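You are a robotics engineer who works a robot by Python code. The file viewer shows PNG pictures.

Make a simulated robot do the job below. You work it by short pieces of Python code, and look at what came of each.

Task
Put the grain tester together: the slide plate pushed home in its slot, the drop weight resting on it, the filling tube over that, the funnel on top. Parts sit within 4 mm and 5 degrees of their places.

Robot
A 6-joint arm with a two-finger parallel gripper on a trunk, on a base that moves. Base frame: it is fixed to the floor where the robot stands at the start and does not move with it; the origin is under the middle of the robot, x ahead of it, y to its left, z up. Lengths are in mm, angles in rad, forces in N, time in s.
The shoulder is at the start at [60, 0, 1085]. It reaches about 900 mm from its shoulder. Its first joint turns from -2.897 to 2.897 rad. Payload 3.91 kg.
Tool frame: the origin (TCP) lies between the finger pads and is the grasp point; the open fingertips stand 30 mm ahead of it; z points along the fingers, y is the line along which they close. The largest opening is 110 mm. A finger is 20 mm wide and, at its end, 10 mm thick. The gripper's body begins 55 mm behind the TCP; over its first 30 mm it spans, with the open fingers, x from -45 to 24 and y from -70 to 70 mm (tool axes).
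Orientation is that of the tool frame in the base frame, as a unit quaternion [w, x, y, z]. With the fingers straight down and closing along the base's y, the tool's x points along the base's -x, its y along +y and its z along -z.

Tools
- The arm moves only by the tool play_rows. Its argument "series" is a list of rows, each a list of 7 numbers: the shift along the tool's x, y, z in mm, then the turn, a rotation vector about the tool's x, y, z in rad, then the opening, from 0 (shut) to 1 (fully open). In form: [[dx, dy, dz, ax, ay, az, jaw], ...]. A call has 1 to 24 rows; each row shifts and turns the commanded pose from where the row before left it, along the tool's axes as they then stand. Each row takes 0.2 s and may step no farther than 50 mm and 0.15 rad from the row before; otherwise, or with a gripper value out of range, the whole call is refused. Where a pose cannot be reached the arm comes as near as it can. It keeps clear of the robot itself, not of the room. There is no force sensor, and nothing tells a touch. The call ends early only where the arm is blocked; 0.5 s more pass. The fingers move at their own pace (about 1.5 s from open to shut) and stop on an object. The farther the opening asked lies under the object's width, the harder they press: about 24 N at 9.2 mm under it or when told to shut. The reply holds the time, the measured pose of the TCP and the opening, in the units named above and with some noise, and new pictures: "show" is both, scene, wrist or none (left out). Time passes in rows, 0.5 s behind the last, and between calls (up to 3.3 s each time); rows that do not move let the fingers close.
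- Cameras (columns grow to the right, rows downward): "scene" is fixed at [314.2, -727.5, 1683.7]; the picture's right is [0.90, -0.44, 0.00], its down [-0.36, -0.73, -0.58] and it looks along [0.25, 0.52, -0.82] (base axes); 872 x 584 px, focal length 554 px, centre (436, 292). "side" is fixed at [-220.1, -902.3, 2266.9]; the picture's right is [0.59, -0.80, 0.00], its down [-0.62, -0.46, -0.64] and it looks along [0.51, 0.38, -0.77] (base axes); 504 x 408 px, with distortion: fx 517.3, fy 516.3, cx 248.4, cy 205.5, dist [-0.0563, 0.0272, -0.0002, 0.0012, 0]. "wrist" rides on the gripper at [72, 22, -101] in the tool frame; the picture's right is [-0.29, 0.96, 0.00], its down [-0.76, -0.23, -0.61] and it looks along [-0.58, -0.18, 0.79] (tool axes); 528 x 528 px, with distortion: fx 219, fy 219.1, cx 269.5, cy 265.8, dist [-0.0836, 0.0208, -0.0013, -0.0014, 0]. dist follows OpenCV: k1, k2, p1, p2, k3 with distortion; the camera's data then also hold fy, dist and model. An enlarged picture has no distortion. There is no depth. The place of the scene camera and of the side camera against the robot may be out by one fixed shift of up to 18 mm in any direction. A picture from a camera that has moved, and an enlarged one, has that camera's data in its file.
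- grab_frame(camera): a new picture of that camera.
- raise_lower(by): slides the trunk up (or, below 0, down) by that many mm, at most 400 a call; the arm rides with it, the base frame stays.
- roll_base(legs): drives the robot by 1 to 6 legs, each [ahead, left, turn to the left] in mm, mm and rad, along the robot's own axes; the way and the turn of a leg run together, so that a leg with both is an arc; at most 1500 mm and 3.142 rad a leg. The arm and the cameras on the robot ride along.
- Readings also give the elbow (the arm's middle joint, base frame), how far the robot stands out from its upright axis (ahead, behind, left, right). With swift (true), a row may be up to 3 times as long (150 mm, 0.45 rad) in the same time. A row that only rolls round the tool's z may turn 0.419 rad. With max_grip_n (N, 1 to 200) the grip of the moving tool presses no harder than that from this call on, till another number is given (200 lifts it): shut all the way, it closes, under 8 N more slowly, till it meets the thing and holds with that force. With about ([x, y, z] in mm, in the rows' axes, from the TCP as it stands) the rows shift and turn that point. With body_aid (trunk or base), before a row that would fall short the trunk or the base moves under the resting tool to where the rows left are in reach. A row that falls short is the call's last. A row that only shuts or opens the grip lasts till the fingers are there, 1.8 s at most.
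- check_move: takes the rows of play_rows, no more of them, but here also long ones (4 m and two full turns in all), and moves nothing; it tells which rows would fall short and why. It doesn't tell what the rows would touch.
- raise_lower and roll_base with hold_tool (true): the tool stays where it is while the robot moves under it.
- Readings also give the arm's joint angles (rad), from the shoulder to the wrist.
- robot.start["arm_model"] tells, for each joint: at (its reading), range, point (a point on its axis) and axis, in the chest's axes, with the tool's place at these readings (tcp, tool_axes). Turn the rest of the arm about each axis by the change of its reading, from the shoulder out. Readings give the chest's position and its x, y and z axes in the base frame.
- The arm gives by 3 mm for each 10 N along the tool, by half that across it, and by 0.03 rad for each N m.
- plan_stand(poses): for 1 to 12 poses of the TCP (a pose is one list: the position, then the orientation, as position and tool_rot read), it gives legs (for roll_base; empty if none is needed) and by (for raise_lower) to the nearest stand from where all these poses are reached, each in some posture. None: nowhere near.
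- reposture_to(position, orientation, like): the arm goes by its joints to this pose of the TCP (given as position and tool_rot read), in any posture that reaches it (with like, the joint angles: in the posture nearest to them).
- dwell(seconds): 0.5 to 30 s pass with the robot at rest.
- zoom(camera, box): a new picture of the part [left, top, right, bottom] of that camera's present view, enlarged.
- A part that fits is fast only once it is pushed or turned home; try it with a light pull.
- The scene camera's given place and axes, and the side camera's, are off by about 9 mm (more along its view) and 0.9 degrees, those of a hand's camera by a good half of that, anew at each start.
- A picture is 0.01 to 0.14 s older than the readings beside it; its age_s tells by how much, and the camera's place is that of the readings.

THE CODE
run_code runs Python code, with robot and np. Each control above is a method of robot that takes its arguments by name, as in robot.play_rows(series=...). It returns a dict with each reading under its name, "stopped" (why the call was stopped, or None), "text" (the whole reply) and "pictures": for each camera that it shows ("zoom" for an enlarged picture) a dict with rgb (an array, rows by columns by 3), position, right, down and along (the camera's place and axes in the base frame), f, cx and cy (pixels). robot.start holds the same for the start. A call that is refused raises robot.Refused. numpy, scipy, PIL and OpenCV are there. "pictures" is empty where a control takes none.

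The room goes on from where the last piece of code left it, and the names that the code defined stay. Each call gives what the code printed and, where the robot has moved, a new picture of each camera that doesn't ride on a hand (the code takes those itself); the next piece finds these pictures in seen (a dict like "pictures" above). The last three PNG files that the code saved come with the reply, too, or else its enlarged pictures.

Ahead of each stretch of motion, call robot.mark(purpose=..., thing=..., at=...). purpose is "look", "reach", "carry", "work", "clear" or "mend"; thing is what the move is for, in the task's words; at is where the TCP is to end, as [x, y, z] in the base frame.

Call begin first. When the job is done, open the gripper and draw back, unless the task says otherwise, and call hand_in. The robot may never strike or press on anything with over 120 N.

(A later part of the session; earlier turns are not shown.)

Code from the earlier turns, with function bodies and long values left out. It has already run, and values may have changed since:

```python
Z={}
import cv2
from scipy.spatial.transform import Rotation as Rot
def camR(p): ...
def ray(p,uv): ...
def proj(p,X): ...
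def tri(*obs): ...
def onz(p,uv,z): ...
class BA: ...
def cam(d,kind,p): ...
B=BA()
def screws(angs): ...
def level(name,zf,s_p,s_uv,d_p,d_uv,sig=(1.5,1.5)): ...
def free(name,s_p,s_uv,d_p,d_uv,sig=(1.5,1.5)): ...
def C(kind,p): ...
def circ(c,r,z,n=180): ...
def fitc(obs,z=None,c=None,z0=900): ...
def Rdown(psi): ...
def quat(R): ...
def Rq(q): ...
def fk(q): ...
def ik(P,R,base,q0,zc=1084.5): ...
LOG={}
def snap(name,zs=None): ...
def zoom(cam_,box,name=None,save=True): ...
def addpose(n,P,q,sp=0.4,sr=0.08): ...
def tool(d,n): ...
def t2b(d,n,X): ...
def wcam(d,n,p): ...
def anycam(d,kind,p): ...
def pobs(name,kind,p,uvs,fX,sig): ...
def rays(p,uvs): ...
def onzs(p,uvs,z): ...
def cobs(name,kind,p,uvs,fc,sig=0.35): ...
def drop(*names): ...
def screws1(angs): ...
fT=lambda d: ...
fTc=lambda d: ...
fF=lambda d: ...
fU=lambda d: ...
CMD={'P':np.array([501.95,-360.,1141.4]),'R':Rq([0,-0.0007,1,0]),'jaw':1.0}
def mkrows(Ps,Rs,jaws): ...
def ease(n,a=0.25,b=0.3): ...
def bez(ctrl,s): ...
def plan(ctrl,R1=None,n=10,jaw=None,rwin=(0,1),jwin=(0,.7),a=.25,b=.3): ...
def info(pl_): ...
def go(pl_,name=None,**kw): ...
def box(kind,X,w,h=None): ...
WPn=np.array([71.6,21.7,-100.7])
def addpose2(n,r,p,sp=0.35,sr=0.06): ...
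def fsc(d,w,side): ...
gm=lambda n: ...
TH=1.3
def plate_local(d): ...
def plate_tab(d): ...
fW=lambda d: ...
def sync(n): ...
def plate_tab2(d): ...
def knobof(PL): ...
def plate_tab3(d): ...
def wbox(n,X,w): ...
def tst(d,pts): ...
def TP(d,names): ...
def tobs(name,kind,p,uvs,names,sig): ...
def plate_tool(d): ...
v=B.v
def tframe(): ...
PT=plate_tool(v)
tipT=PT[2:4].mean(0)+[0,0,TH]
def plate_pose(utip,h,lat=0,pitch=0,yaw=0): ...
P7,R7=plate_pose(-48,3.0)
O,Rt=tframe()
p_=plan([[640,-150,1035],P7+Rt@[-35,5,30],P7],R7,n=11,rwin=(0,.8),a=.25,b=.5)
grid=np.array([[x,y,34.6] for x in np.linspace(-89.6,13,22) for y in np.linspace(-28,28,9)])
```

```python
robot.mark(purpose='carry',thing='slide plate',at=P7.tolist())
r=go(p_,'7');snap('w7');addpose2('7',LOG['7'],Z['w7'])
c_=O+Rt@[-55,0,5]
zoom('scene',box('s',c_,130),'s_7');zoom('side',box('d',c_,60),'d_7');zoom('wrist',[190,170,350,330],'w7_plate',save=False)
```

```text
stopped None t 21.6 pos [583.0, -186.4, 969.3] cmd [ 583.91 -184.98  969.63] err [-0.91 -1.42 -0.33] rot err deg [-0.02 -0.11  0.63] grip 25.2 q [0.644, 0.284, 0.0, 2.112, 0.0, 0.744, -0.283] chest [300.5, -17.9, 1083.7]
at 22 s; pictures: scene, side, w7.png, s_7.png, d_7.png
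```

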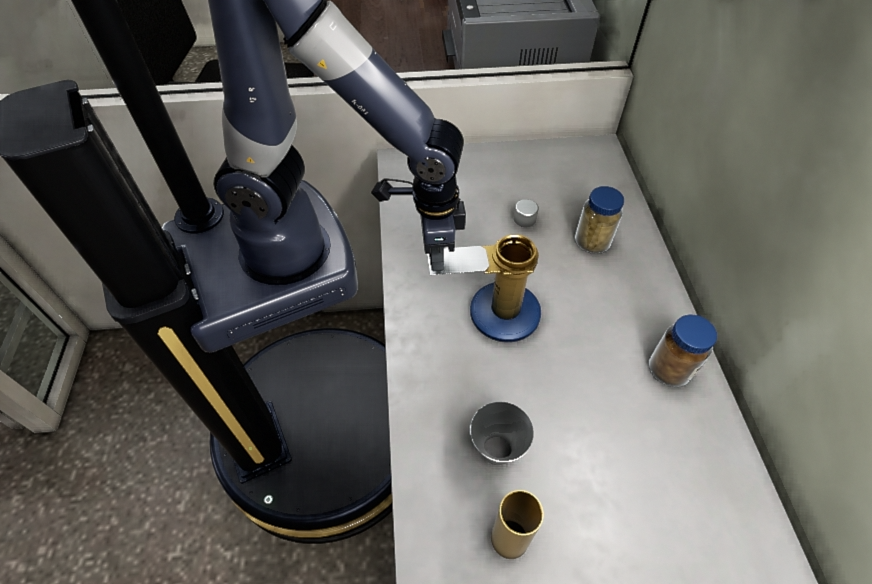

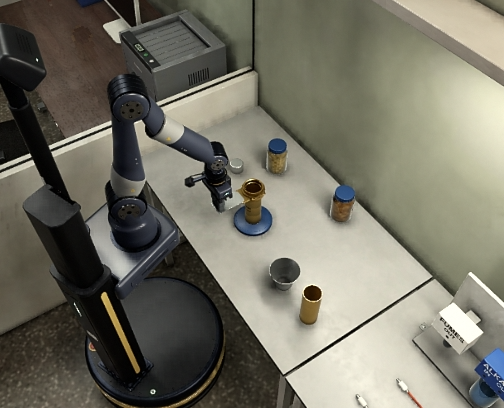

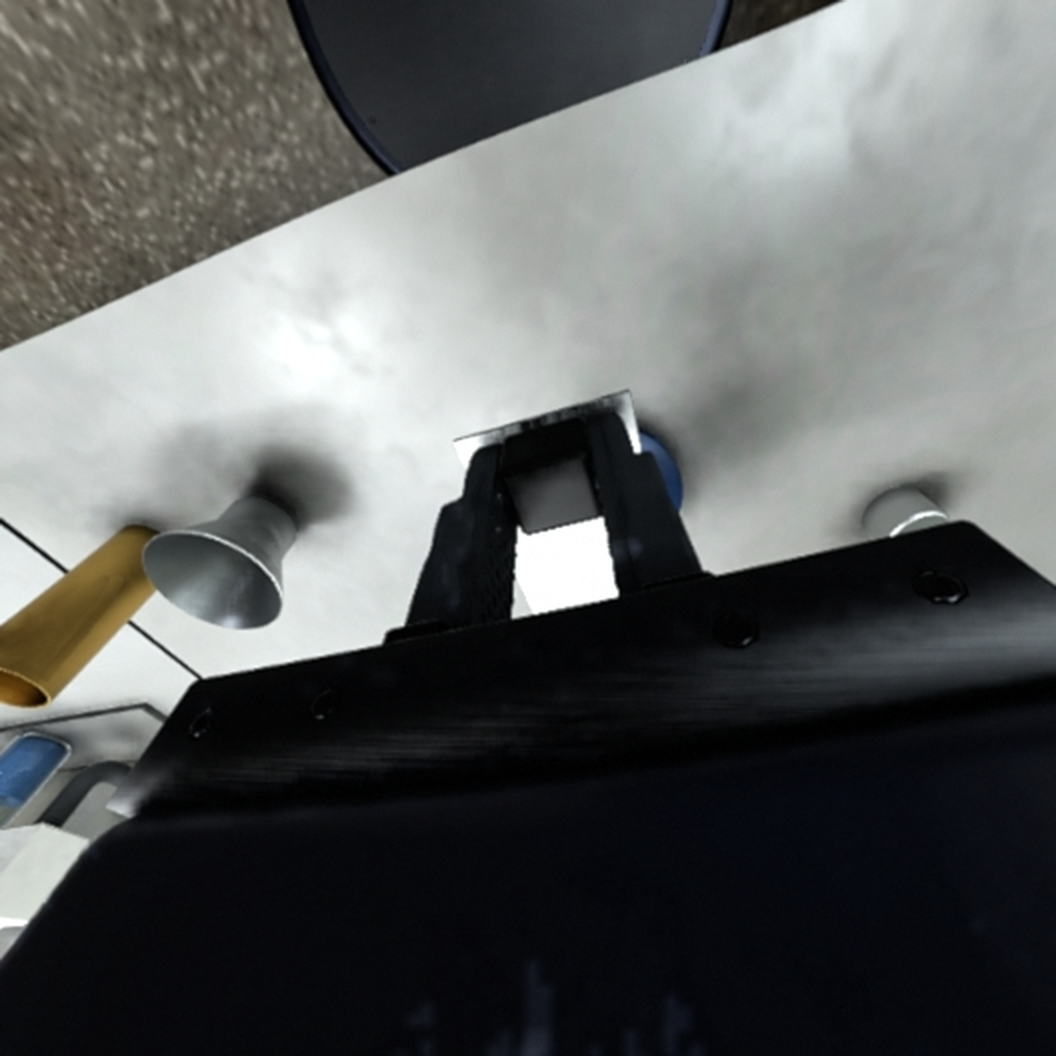

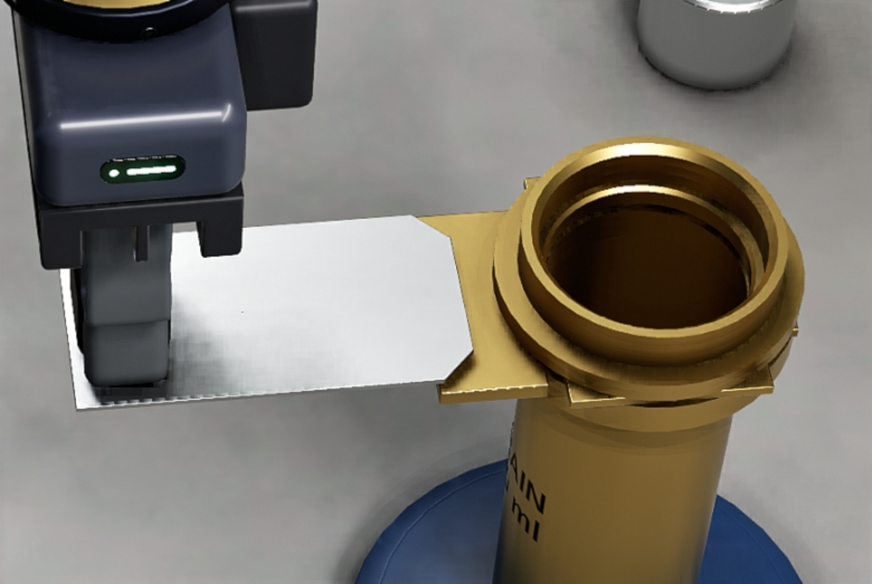

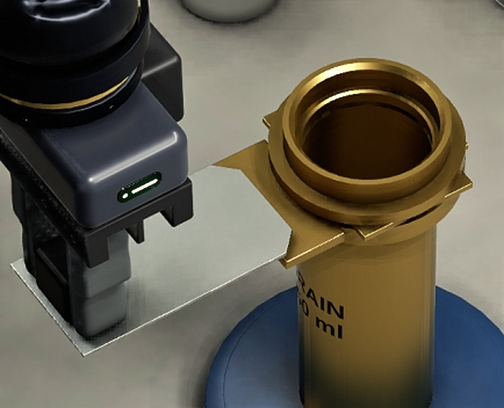

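```python
c_=O+Rt@[-45,0,3]
zoom('scene',box('s',c_,66),'s_7b');zoom('side',box('d',c_,34),'d_7b');zoom('wrist',[50,225,170,345],'w7_fun')
```

```text
at 22 s; pictures: s_7b.png, d_7b.png, w7_fun.png
```

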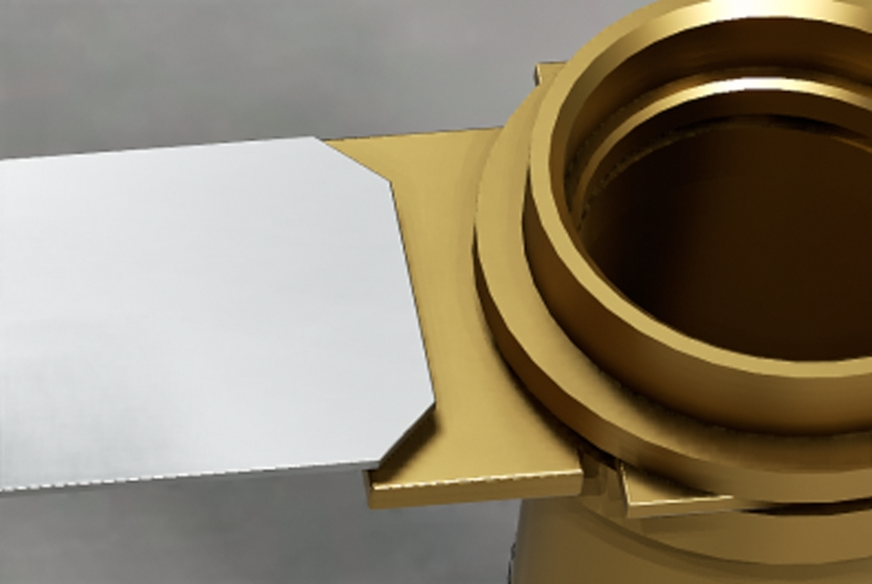

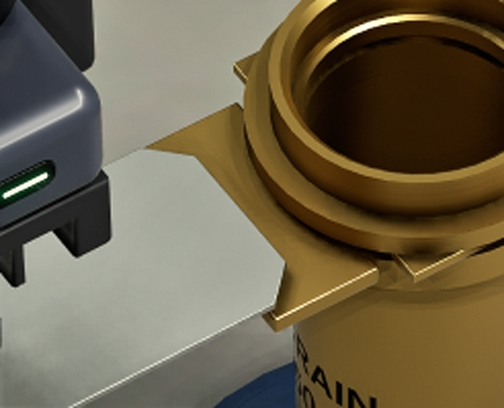

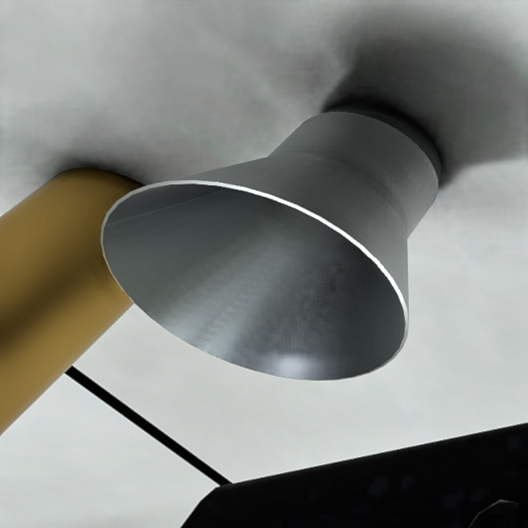

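```python
ih=lambda n,idx:(lambda d:t2b(d,n,plate_tool(d)[idx]))
pobs('ih_s7b','s',Z['s_7b'],[(314,137),(390,181),(435,403),(379,461)],ih('7',[1,2,3,4]),1.5)
pobs('ih_s7','s',Z['s_7'],[(76,406)],ih('7',[5]),1.5)
pobs('ih_d7b','d',Z['d_7b'],[(144,147),(194,155),(284,260),(275,305)],ih('7',[1,2,3,4]),2)
pobs('ih_d7','d',Z['d_7'],[(11,264),(84,355)],ih('7',[0,5]),1.5)
tobs('H_s7','s',Z['s_7b'],[(372,487),(581,473),(628,504),(537,64)],'B C r1 r3',1.5)
tobs('H_d7','d',Z['d_7b'],[(275,319),(378,268),(414,274),(234,65),(236,103)],'B C r1 r3 D',2)
pobs('g7s','s',Z['s_7'],[(113.5,173)],lambda d:t2b(d,'7',d['led']),1.2)
pobs('g7d','d',Z['d_7'],[(124,196)],lambda d:t2b(d,'7',d['led']),1.5)
cobs('F_w7','w7',Z['w7_fun'],[(101,240),(180,181),(409,325),(320,380),(300,213),(190,342)],fF,.5)
B.solve(show=False);v=B.v
for n in ['T','th','zsh','zt','P7','IH','F','RL']: print(n,v[n],B.sd[n])
print({n:round(float(np.sqrt(np.mean(np.square(f(v))))),1) for n,f in B.res[-9:]})
O,Rt=tframe();L=(t2b(v,'7',plate_tool(v))-O)@Rt;print(L)
print('by two cameras alone')
for a_,b_ in zip([(314,137),(390,181),(435,403),(379,461),(372,487),(581,473),(628,504),(537,64)],[(144,147),(194,155),(284,260),(275,305),(275,319),(378,268),(414,274),(234,65)]):
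    X,e=tri((C('s',Z['s_7b']),a_),(C('d',Z['d_7b']),b_));print((X-O)@Rt,e)
X,e=tri((C('s',Z['s_top']),(719,372)),(C('d',Z['d_top']),(413,182)));print('stop',(X-O)@Rt,e, (onz(C('s',Z['s_top']),(719,372),O[2]+3.2)-O)@Rt)
```

```text
T [ 712.18 -235.15  953.68   33.99] [0.28 0.29 1.15 0.12]
th [-21.21] [0.1]
zsh [932.34] [1.15]
zt [758.74] [1.1]
P7 [ 583.32 -186.32  969.77] [0.24 0.31 0.29]
IH [ 0.06 -0.06 -0.08  0.02  0.35 -0.03] [0.2  0.2  0.26 0.22 0.23 0.2 ]
F [ 556.   -472.03  843.67   49.83] [0.41 0.36 1.24 0.11]
RL [25.82 37.85  3.21] [0.1 0.1 0.2]
{'ih_s7b': 0.5, 'ih_s7': 1.0, 'ih_d7b': 0.8, 'ih_d7': 0.2, 'H_s7': 0.6, 'H_d7': 0.5, 'g7s': 0.3, 'g7d': 0.4, 'F_w7': 2.4}
[[-151.12   26.17    4.7 ]
 [ -57.46   27.03    4.22]
 [ -48.56   18.3     4.19]
 [ -48.21  -19.61    4.27]
 [ -56.96  -28.5     4.34]
 [-150.61  -29.36    4.82]]
by two cameras alone
[-57.85  25.67   5.81] [0.06 0.06]
[-48.35  19.48   2.99] [0.07 0.07]
[-47.81 -17.87   2.27] [0.32 0.32]
[-56.78 -28.03   3.2 ] [0.11 0.11]
[-57.61 -29.32  -0.16] [0.08 0.08]
[-30.51 -30.11   0.65] [0.15 0.15]
[-25.95 -37.97   3.48] [0.11 0.11]
[-25.69  38.26   2.55] [0.21 0.21]
stop [ 35.58 -20.48   3.32] [0.44 0.44] [ 35.85 -19.85   3.2 ]
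at 22 s; pictures: none, as the robot has not moved
```

```python
PT=plate_tool(v);tipT=PT[2:4].mean(0)+[0,0,TH]
def ptilt():
    a=PT[2:4].mean(0)-PT[[0,5]].mean(0);return np.degrees(np.arctan2(a[2],-a[0])),np.degrees(np.arctan2(a[1],-a[0]))
print(ptilt())
sync('7')
Pa,Ra=plate_pose(-44,0.45,yaw=-ptilt()[1]);Pb,Rb=plate_pose(-32,0.35,yaw=-ptilt()[1])
robot.mark(purpose='work',thing='slide plate',at=Pb.tolist())
Ps=[CMD['P']+(Pa-CMD['P'])*[.35,.35,.6],Pa,Pa+(Pb-Pa)*.4,Pa+(Pb-Pa)*.8,Pb]
r=go((Ps,[Ra]*5,[0]*5),'8');snap('w8');addpose2('8',LOG['8'],Z['w8'])
c_=O+Rt@[-45,0,3]
zoom('scene',box('s',O+Rt@[-55,0,5],130),'s_8');zoom('scene',box('s',c_,66),'s_8b');zoom('side',box('d',c_,34),'d_8b')
print((t2b(B.v,'8',PT)-O)@Rt)
```

```text
(np.float64(0.3564439760804189), np.float64(0.01150754021979134))
stopped None t 23.1 pos [600.5, -192.0, 969.0] cmd [ 599.14 -190.95  967.29] err [ 1.36 -1.05  1.71] rot err deg [ 0.04  0.23 -0.34] grip 25.2 q [0.623, 0.328, 0.0, 2.061, 0.0, 0.754, -0.244] chest [300.4, -17.9, 1083.7]
[[-132.69   26.94    3.52]
 [ -39.03   26.41    2.77]
 [ -30.25   17.55    2.7 ]
 [ -30.47  -20.37    2.67]
 [ -39.34  -29.13    2.74]
 [-133.    -28.59    3.49]]
at 23 s; pictures: scene, side, s_8.png, s_8b.png, d_8b.png
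```

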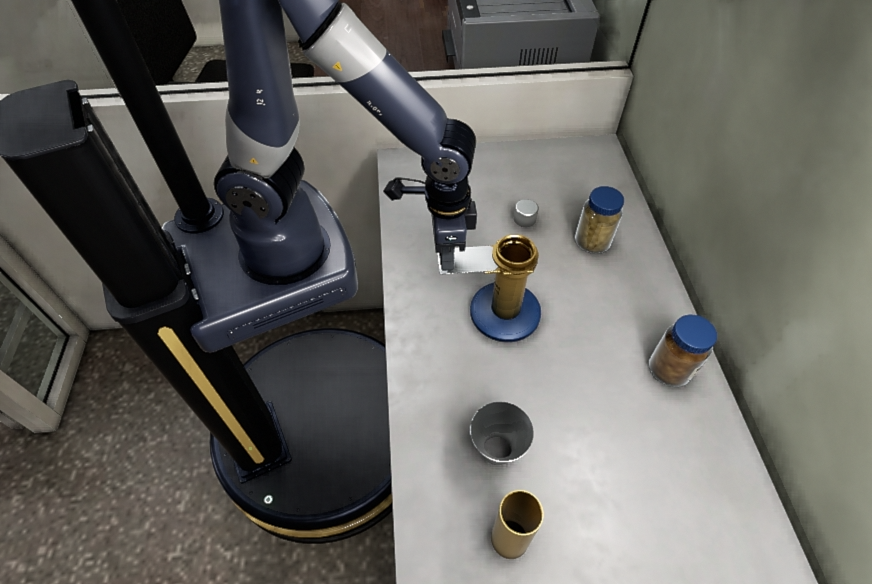

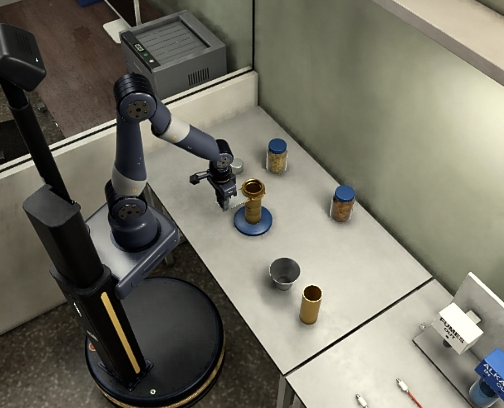

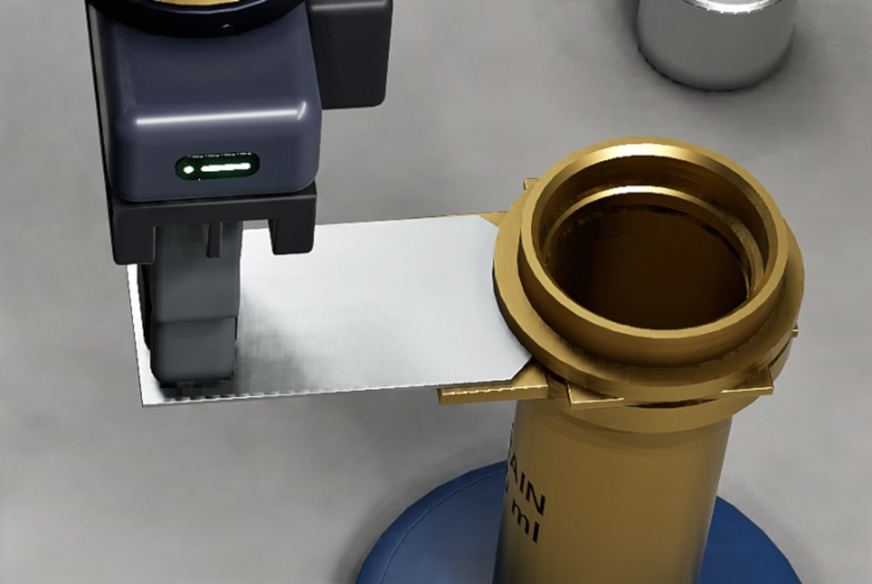

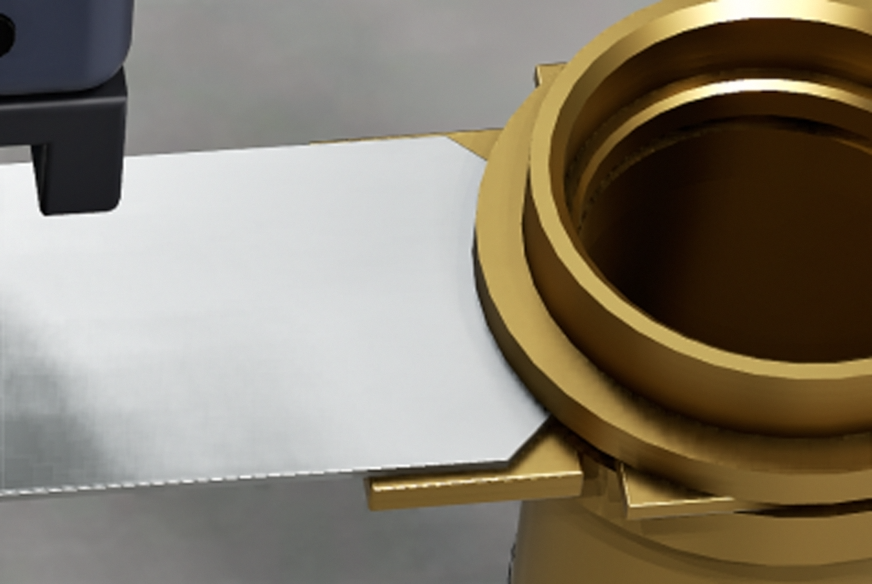

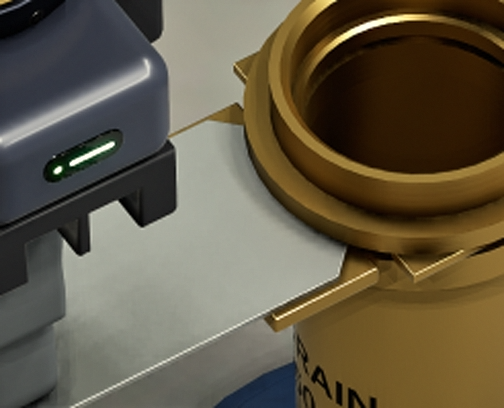

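```python
pobs('ih_s8b','s',Z['s_8b'],[(446,137),(508,461)],ih('8',[1,4]),1.5)
pobs('ih_s8','s',Z['s_8'],[(142,403)],ih('8',[5]),1.5)
pobs('ih_d8b','d',Z['d_8b'],[(206,121),(339,279)],ih('8',[1,4]),2)
pobs('g8s','s',Z['s_8'],[(188.5,169.5)],lambda d:t2b(d,'8',d['led']),1.2)
pobs('g8d','d',Z['d_8b'],[(58,170)],lambda d:t2b(d,'8',d['led']),2)
B.solve(show=False);v=B.v
for n in ['T','th','zsh','P8','R8','IH']: print(n,v[n],B.sd[n])
print({n:round(float(np.sqrt(np.mean(np.square(f(v))))),1) for n,f in B.res[-5:]})
O,Rt=tframe();L=(t2b(v,'8',plate_tool(v))-O)@Rt;print(L)
print(Z['w8']['position']-tool(v,'8')[1]@WPn,LOG['8']['position'])
def shift(a,b,win):
    x0,y0,x1,y1=win;g=lambda p:cv2.cvtColor(p['rgb'],cv2.COLOR_RGB2GRAY).astype(np.float32)[y0:y1,x0:x1]
    M=np.eye(2,3,dtype=np.float32);cv2.findTransformECC(g(a),g(b),M,cv2.MOTION_TRANSLATION);return M[:,2]
print('tester shift px',shift(Z['s_7b'],Z['s_8b'],(560,20,860,520)),shift(Z['d_7b'],Z['d_8b'],(300,10,500,220)))
```

```text
T [ 712.2  -235.29  953.8    33.98] [0.27 0.29 1.15 0.12]
th [-21.2] [0.1]
zsh [932.44] [1.15]
P8 [ 600.04 -191.98  968.5 ] [0.24 0.28 0.3 ]
R8 [-0.    0.01 -0.  ] [0.06 0.05 0.06]
IH [ 0.08 -0.06 -0.1  -0.01  0.4  -0.04] [0.2  0.2  0.26 0.21 0.21 0.19]
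{'ih_s8b': 0.2, 'ih_s8': 0.5, 'ih_d8b': 0.9, 'g8s': 0.2, 'g8d': 0.4}
[[-133.37   27.36    3.56]
 [ -39.7    26.86    2.71]
 [ -30.91   17.99    2.62]
 [ -31.12  -19.93    2.58]
 [ -40.    -28.7     2.65]
 [-133.67  -28.19    3.5 ]]
[ 600.26 -192.86  967.95] [600.5, -192.0, 969.0]
tester shift px [-0.04  1.36] [-0.05  0.02]
at 23 s; pictures: none, as the robot has not moved
```

```python
PT=plate_tool(v);tipT=PT[2:4].mean(0)+[0,0,TH];pp,py=ptilt();print(pp,py)
sync('8')
Pa,Ra=plate_pose(-24,0.7,pitch=-pp,yaw=-py);Pb,Rb=plate_pose(29.5,0.7,pitch=-pp,yaw=-py)
print((Pa+PT@Ra.T-O)@Rt)
robot.mark(purpose='work',thing='slide plate',at=Pb.tolist())
s=ease(7,0.15,0.5);Ps=[(CMD['P']+Pa)/2,Pa]+[Pa+(Pb-Pa)*x for x in s]
r=go((Ps,[Ra]*len(Ps),[0]*len(Ps)),'9');snap('w9');addpose2('9',LOG['9'],Z['w9'])
zoom('scene',[462,222,552,282],'s_9');zoom('side',[222,170,276,214],'d_9');zoom('wrist',[190,170,350,330],'w9_plate')
print((t2b(B.v,'9',PT)-O)@Rt)
```

```text
0.40674850861080003 0.03420648112668039
[[-126.52   27.78    2.02]
 [ -32.85   27.78    2.02]
 [ -24.01   18.96    2.01]
 [ -24.01  -18.96    1.99]
 [ -32.85  -27.78    1.98]
 [-126.52  -27.78    1.98]]
stopped None t 25.1 pos [656.0, -212.5, 967.4] cmd [ 656.35 -213.29  967.09] err [-0.35  0.79  0.31] rot err deg [ 0.11  0.15 -0.08] grip 25.2 q [0.579, 0.449, 0.0, 1.883, 0.0, 0.808, -0.208] chest [300.3, -18.2, 1083.8]
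[[-73.02  28.97   2.35]
 [ 20.66  29.02   1.97]
 [ 29.5   20.2    1.95]
 [ 29.52 -17.72   2.  ]
 [ 20.69 -26.54   2.05]
 [-72.99 -26.59   2.43]]
at 25 s; pictures: scene, side, s_9.png, d_9.png, w9_plate.png
```

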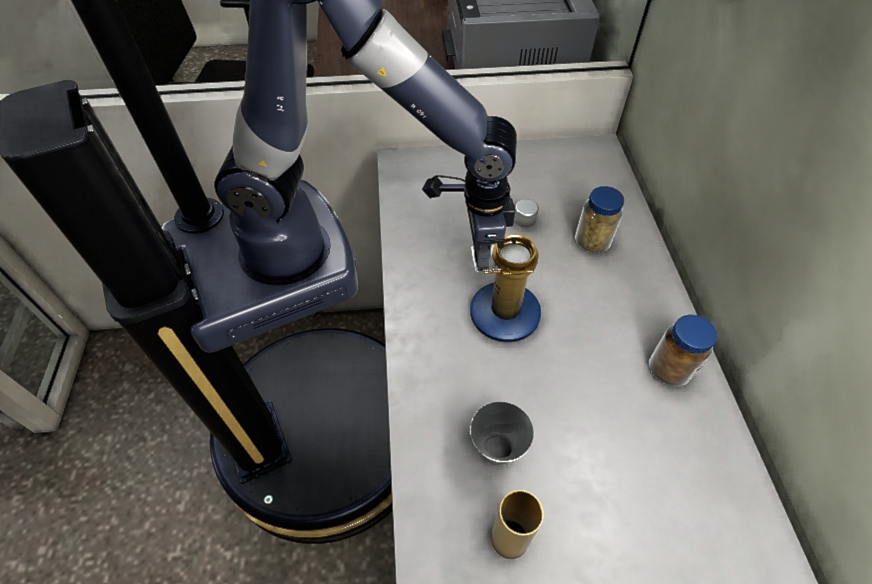

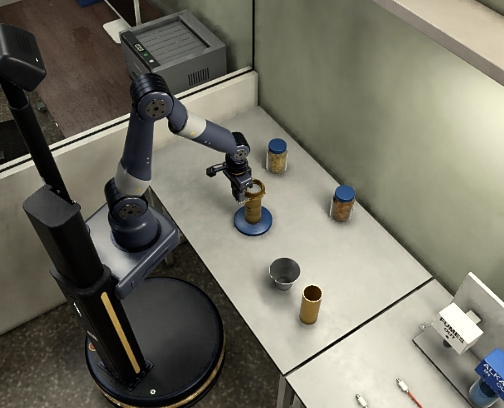

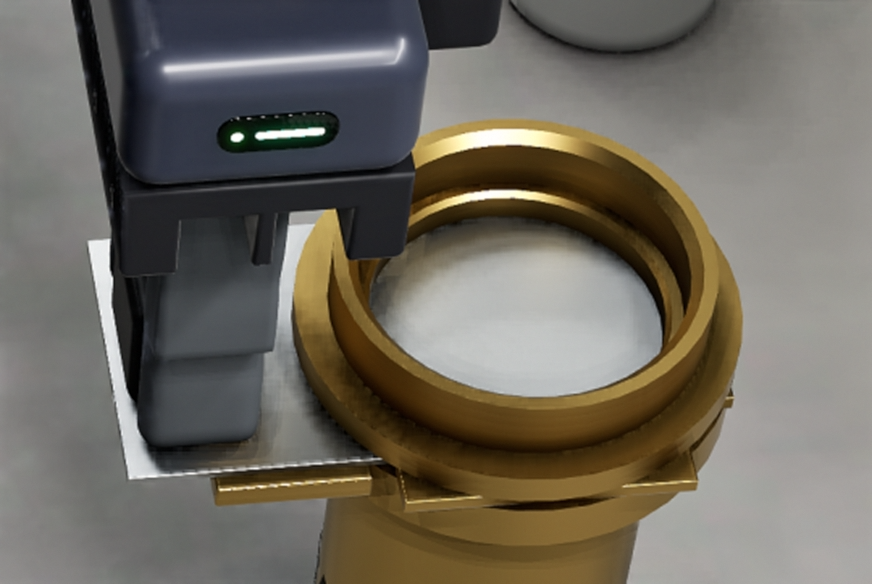

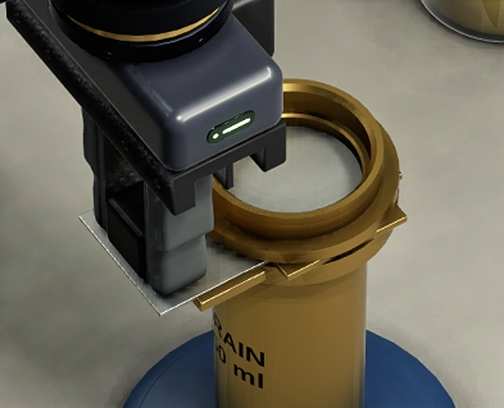

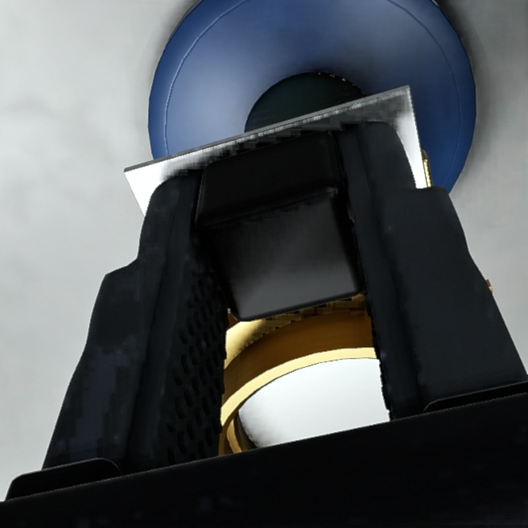

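```python
def plate_u(p,uv,kind='s'): return (onz(C(kind,p),uv,O[2]+2.1)-O)@Rt
print(plate_u(Z['s_9'],(128,477)),plate_u(Z['s_9'],(88,241)),plate_u(Z['d_9'],(160,315),'d'),plate_u(Z['d_9'],(79,216),'d'))
zoom('wrist',[215,60,345,190],'w9_base',save=False)
Pc=CMD['P']+Rt@[3.2,-0.4,0]
robot.mark(purpose='work',thing='slide plate',at=Pc.tolist())
r=go(([(CMD['P']+Pc)/2,Pc],[CMD['R']]*2,[0,0]),'10');snap('w10');addpose2('10',LOG['10'],Z['w10'])
zoom('scene',[462,222,552,282],'s_10');zoom('side',[222,170,276,214],'d_10');zoom('wrist',[190,170,350,330],'w10_plate')
print((t2b(B.v,'10',PT)-O)@Rt)
print('tester shift px',shift(Z['s_9'],Z['s_10'],(480,110,760,540)),'plate',shift(Z['s_9'],Z['s_10'],(80,420,200,490)),'hand',shift(Z['s_9'],Z['s_10'],(150,20,400,170)))
```

```text
[-73.32 -26.77   2.1 ] [-73.23  28.5    2.1 ] [-73.46 -27.15   2.1 ] [-73.27  28.46   2.1 ]
stopped None t 25.7 pos [659.3, -213.4, 967.3] cmd [ 659.19 -214.82  967.09] err [0.11 1.42 0.21] rot err deg [ 0.11  0.15 -0.08] grip 25.2 q [0.579, 0.454, 0.0, 1.874, 0.002, 0.812, -0.208] chest [300.3, -17.9, 1083.8]
[[-70.23  28.43   2.32]
 [ 23.45  28.56   1.9 ]
 [ 32.3   19.75   1.86]
 [ 32.35 -18.16   1.87]
 [ 23.53 -27.     1.91]
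 [-70.15 -27.13   2.32]]
tester shift px [ 0.04 -0.03] plate [14.22 -0.82] hand [16.55 -0.55]
at 26 s; pictures: scene, side, s_10.png, d_10.png, w10_plate.png
```

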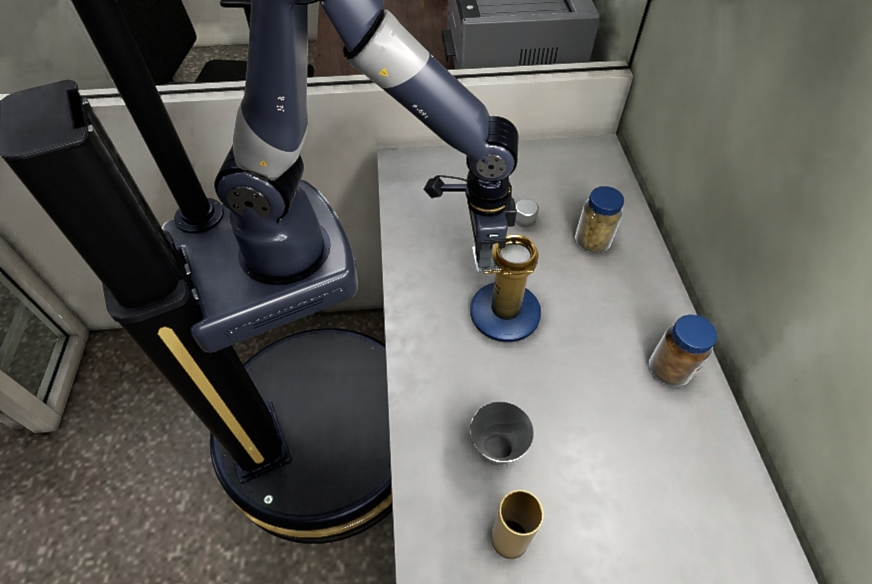

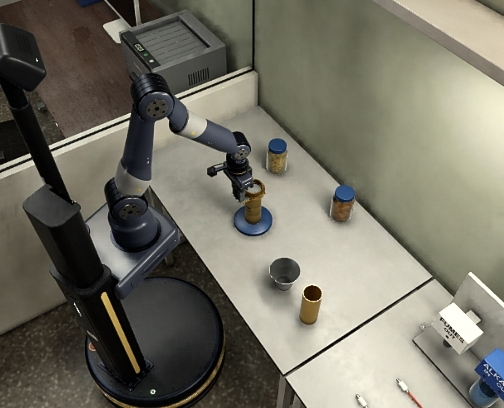

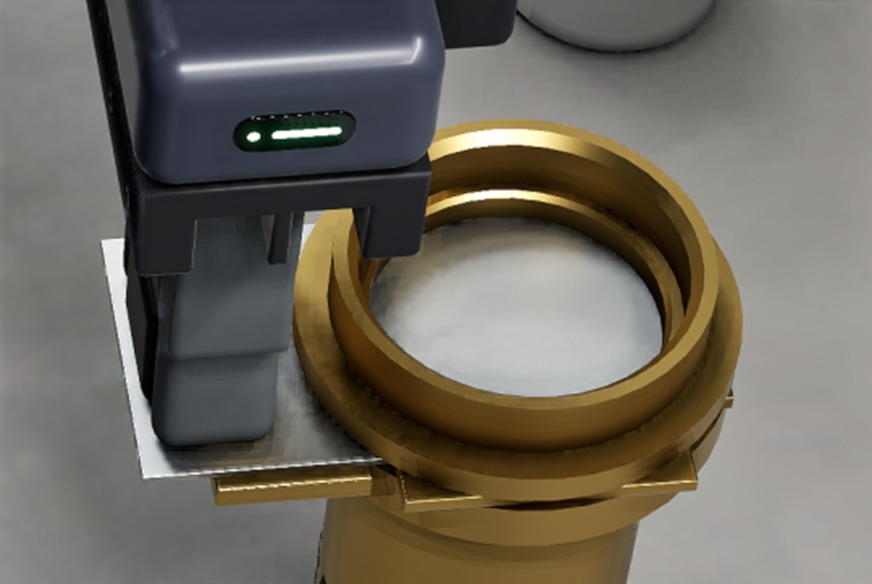

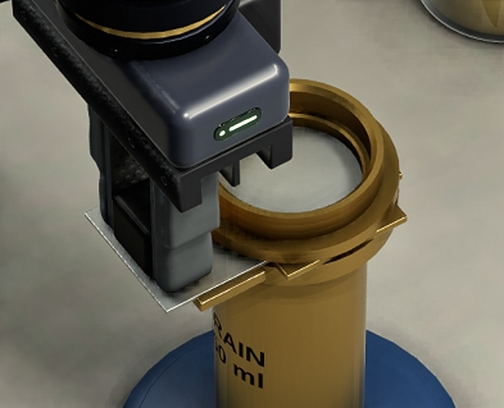

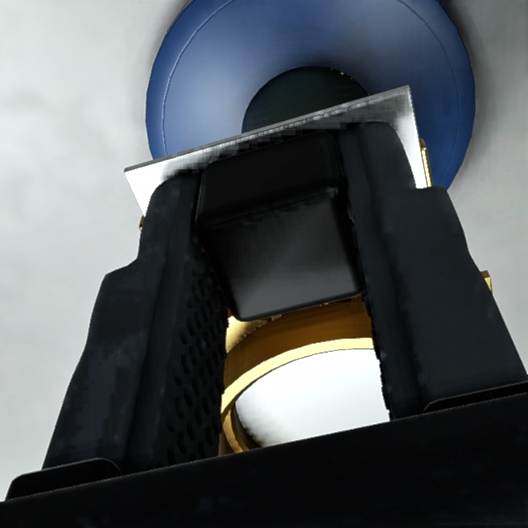

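```python
Pc=CMD['P']+Rt@[2.0,0,0]
robot.mark(purpose='work',thing='slide plate',at=Pc.tolist())
r=go(([Pc],[CMD['R']],[0]),'11');snap('w11');addpose2('11',LOG['11'],Z['w11'])
zoom('scene',[462,222,552,282],'s_11');zoom('wrist',[190,170,350,330],'w11_plate')
print((t2b(B.v,'11',PT)-O)@Rt)
print('tester shift px',shift(Z['s_10'],Z['s_11'],(480,110,760,540)),'plate',shift(Z['s_10'],Z['s_11'],(80,420,200,490)),'hand',shift(Z['s_10'],Z['s_11'],(150,20,400,170)))
```

```text
stopped None t 26.2 pos [659.4, -213.4, 967.3] cmd [ 661.06 -215.54  967.09] err [-1.66  2.14  0.21] rot err deg [0.17 0.49 0.03] grip 25.2 q [0.578, 0.456, 0.0, 1.871, 0.0, 0.815, -0.208] chest [299.1, -18.9, 1084.8]
[[-70.23  28.44   2.33]
 [ 23.45  28.55   1.73]
 [ 32.3   19.74   1.67]
 [ 32.34 -18.17   1.67]
 [ 23.52 -27.     1.73]
 [-70.16 -27.12   2.33]]
tester shift px [-0.04  0.02] plate [ 0.11 -0.19] hand [1.49 0.04]
at 26 s; pictures: scene, side, w11.png, s_11.png, w11_plate.png
```

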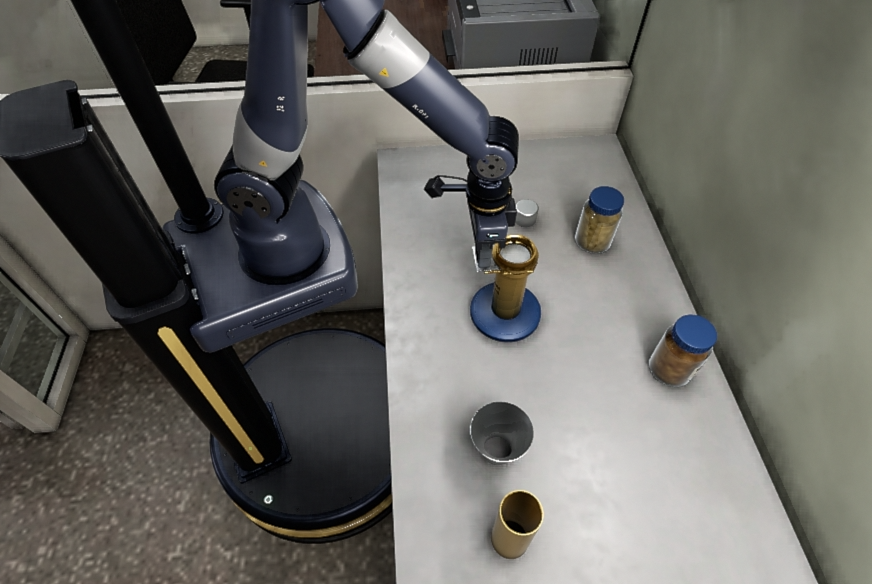

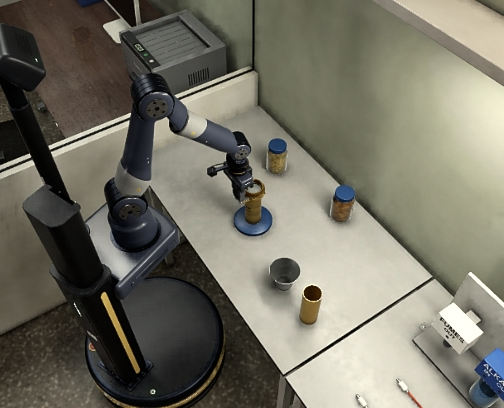

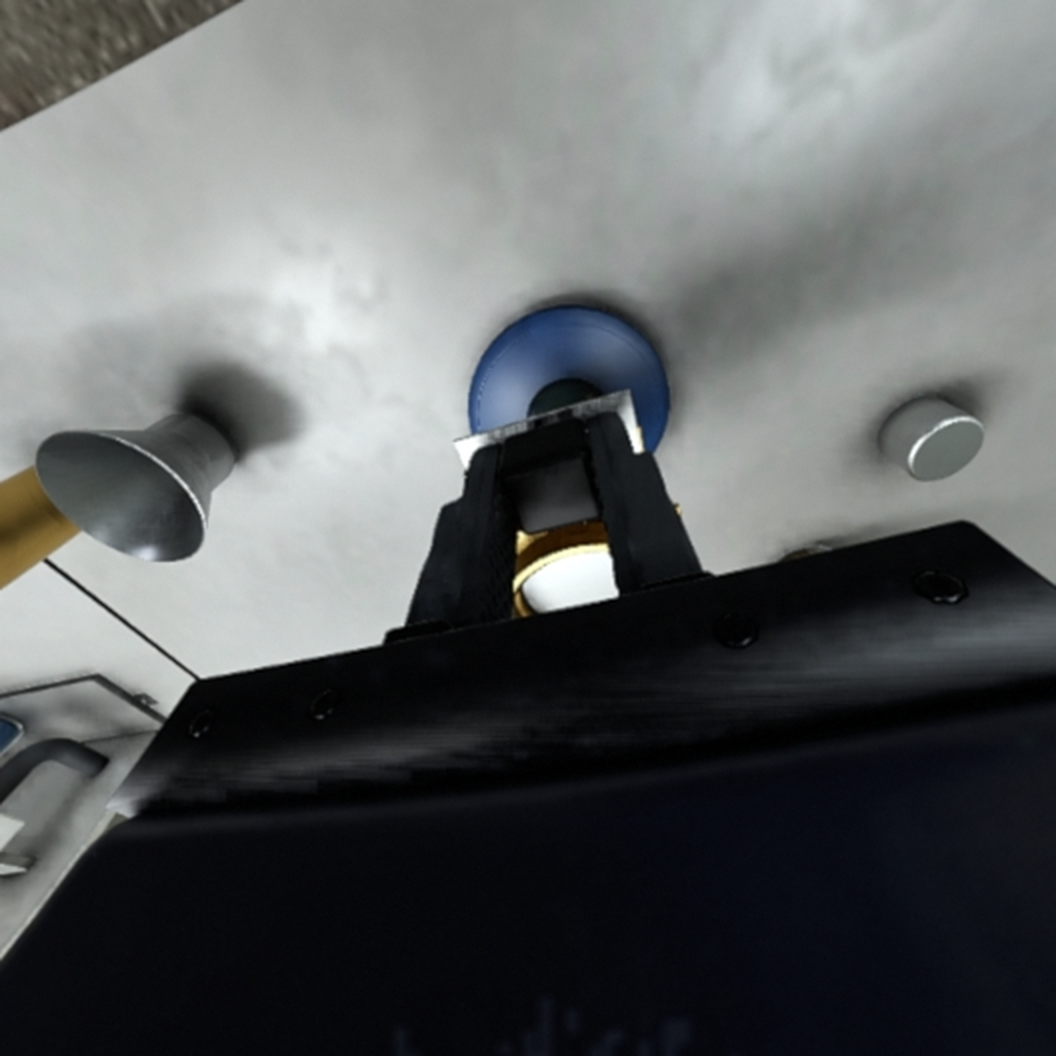

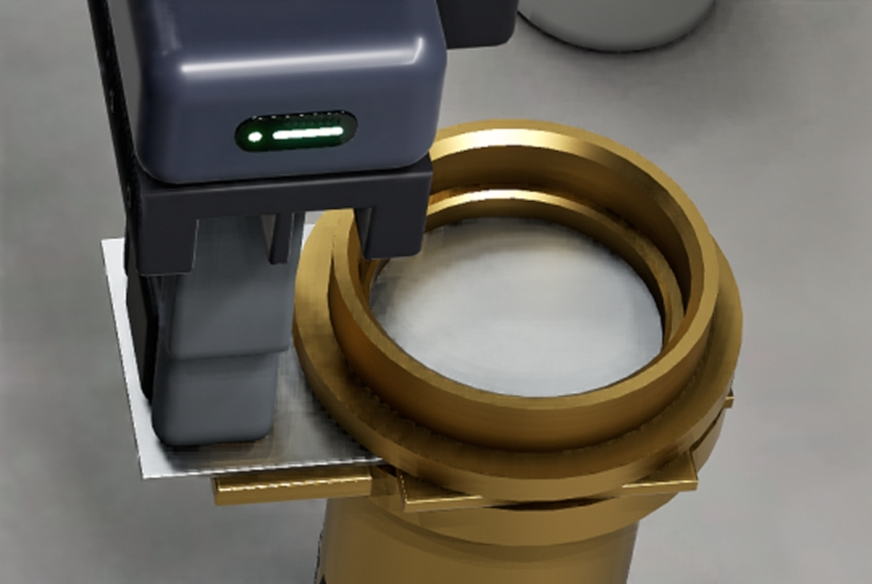

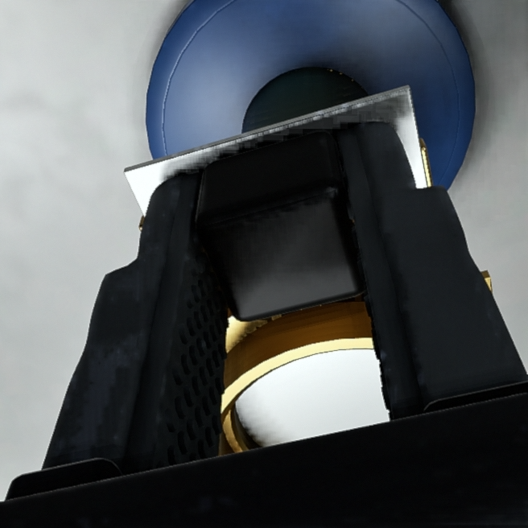

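```python
v=B.v;Pr=CMD['P']+Rt@[-2.5,0.5,0.3];Rr=CMD['R'];Wc=v['W'][:2].copy();GW=np.r_[Wc,v['W'][2]-15.5+30]
robot.mark(purpose='clear',thing='slide plate',at=(Pr+[0,0,30]).tolist())
old=dict(CMD);CMD['P']=Pr;CMD['jaw']=0.5
pw_=plan([Pr+[-8,4,85],[800,-60,1070],np.r_[Wc,950],GW+[0,0,38]],Rdown(165),n=16,jaw=0.72,jwin=(0,.4),a=.25,b=.3)
CMD.update(old)
Ps=[Pr,Pr]+list(pw_[0]);Rs=[Rr,Rr]+pw_[1];js=[0.4,0.5]+list(pw_[2])
for P in Ps: print(P,((P-O)@Rt))
info((Ps,Rs,js))
```

```text
[ 658.91 -214.17  967.39] [-57.33   0.41  34.94]
[ 658.91 -214.17  967.39] [-57.33   0.41  34.94]
[ 658.63 -213.56  973.71] [-57.8    0.88  41.26]
[ 661.5  -208.39  990.69] [-57.     6.74  58.24]
[ 673.76 -194.04 1009.81] [-50.77  24.55  77.36]
[ 694.16 -173.25 1022.67] [-39.27  51.31  90.23]
[ 717.57 -151.27 1027.93] [-25.39  80.27  95.48]
[ 742.   -129.78 1027.09] [-10.38 109.15  94.65]
[ 766.64 -109.38 1021.  ] [  5.21 137.08  88.56]
[ 790.84  -90.55 1010.04] [ 20.96 163.39  77.6 ]
[813.95 -73.75 994.42] [ 36.43 187.4   61.97]
[835.2  -59.44 974.33] [ 51.07 208.43  41.88]
[853.74 -48.04 950.12] [ 64.23 225.76  17.68]
[868.59 -39.86 922.51] [ 75.11 238.76  -9.93]
[878.24 -35.2  894.87] [ 82.42 246.6  -37.58]
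[882.78 -33.29 871.61] [ 85.97 250.02 -60.83]
[884.02 -32.84 856.31] [ 86.96 250.88 -76.14]
[884.11 -32.81 851.  ] [ 87.03 250.94 -81.44]
max step 32.6 max turn 0.009
every row is in reach
at 26 s; pictures: scene, side
```

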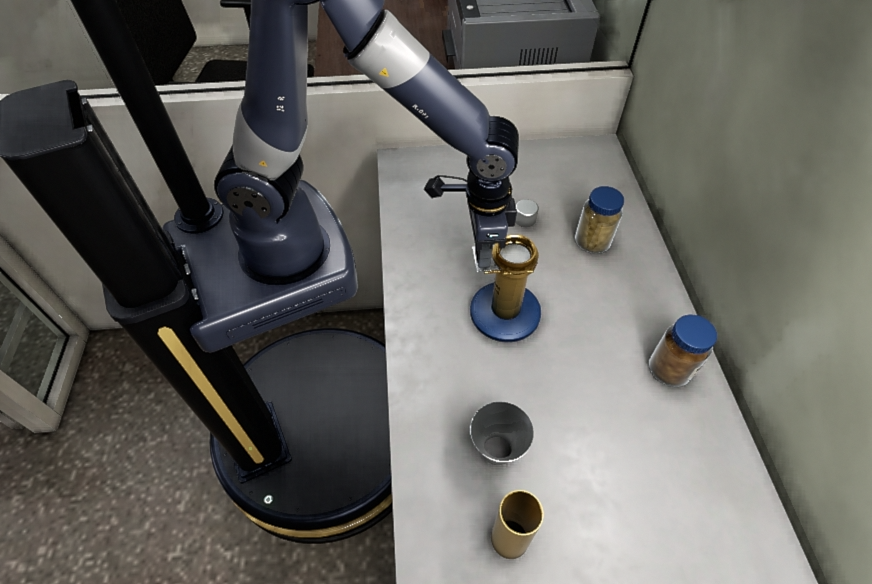

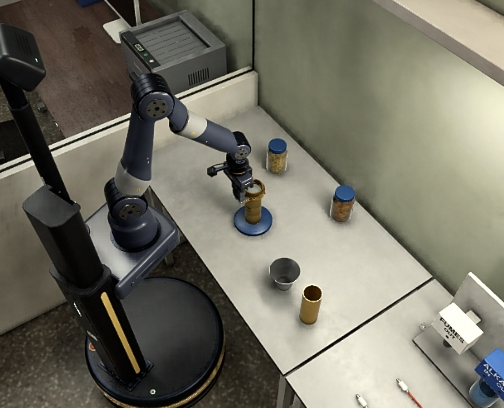

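```python
Pr=CMD['P']+Rt@[-1.8,0.5,0.3]
robot.mark(purpose='clear',thing='slide plate',at=Pr.tolist())
r=go(([Pr,Pr],[Rr,Rr],[0.4,0.5]))
pw_=plan([Pr+[-8,4,85],[800,-60,1070],np.r_[Wc,950],GW+[0,0,38]],Rdown(165),n=14,jaw=0.72,jwin=(0,.4),a=.25,b=.3)
robot.mark(purpose='reach',thing='drop weight',at=GW.tolist())
r=go(pw_,'12');snap('w12');addpose2('12',LOG['12'],Z['w12'])
zoom('scene',[462,222,552,282],'s_12');zoom('wrist',wbox('12',np.r_[Wc,785],150),'w12_wt')
print('tester shift px',shift(Z['s_11'],Z['s_12'],(480,110,760,540)))
```

```text
stopped None t 27.1 pos [660.1, -213.3, 966.9] cmd [ 659.56 -214.43  967.39] err [ 0.54  1.13 -0.49] rot err deg [ 0.06 -0.07  0.15] grip 55.2 q [0.578, 0.456, 0.0, 1.874, 0.002, 0.803, -0.209] chest [299.1, -18.7, 1084.5]
stopped None t 30.9 pos [883.7, -30.4, 852.3] cmd [884.11 -32.81 851.  ] err [-0.41  2.41  1.3 ] rot err deg [ 0.23 -0.03  0.05] grip 79.4 q [0.026, 1.011, 0.0, 1.29, 0.003, 0.841, 0.232] chest [301.2, -17.9, 1084.5]
tester shift px [-1.12  0.12]
at 31 s; pictures: scene, side, w12.png, s_12.png, w12_wt.png
```

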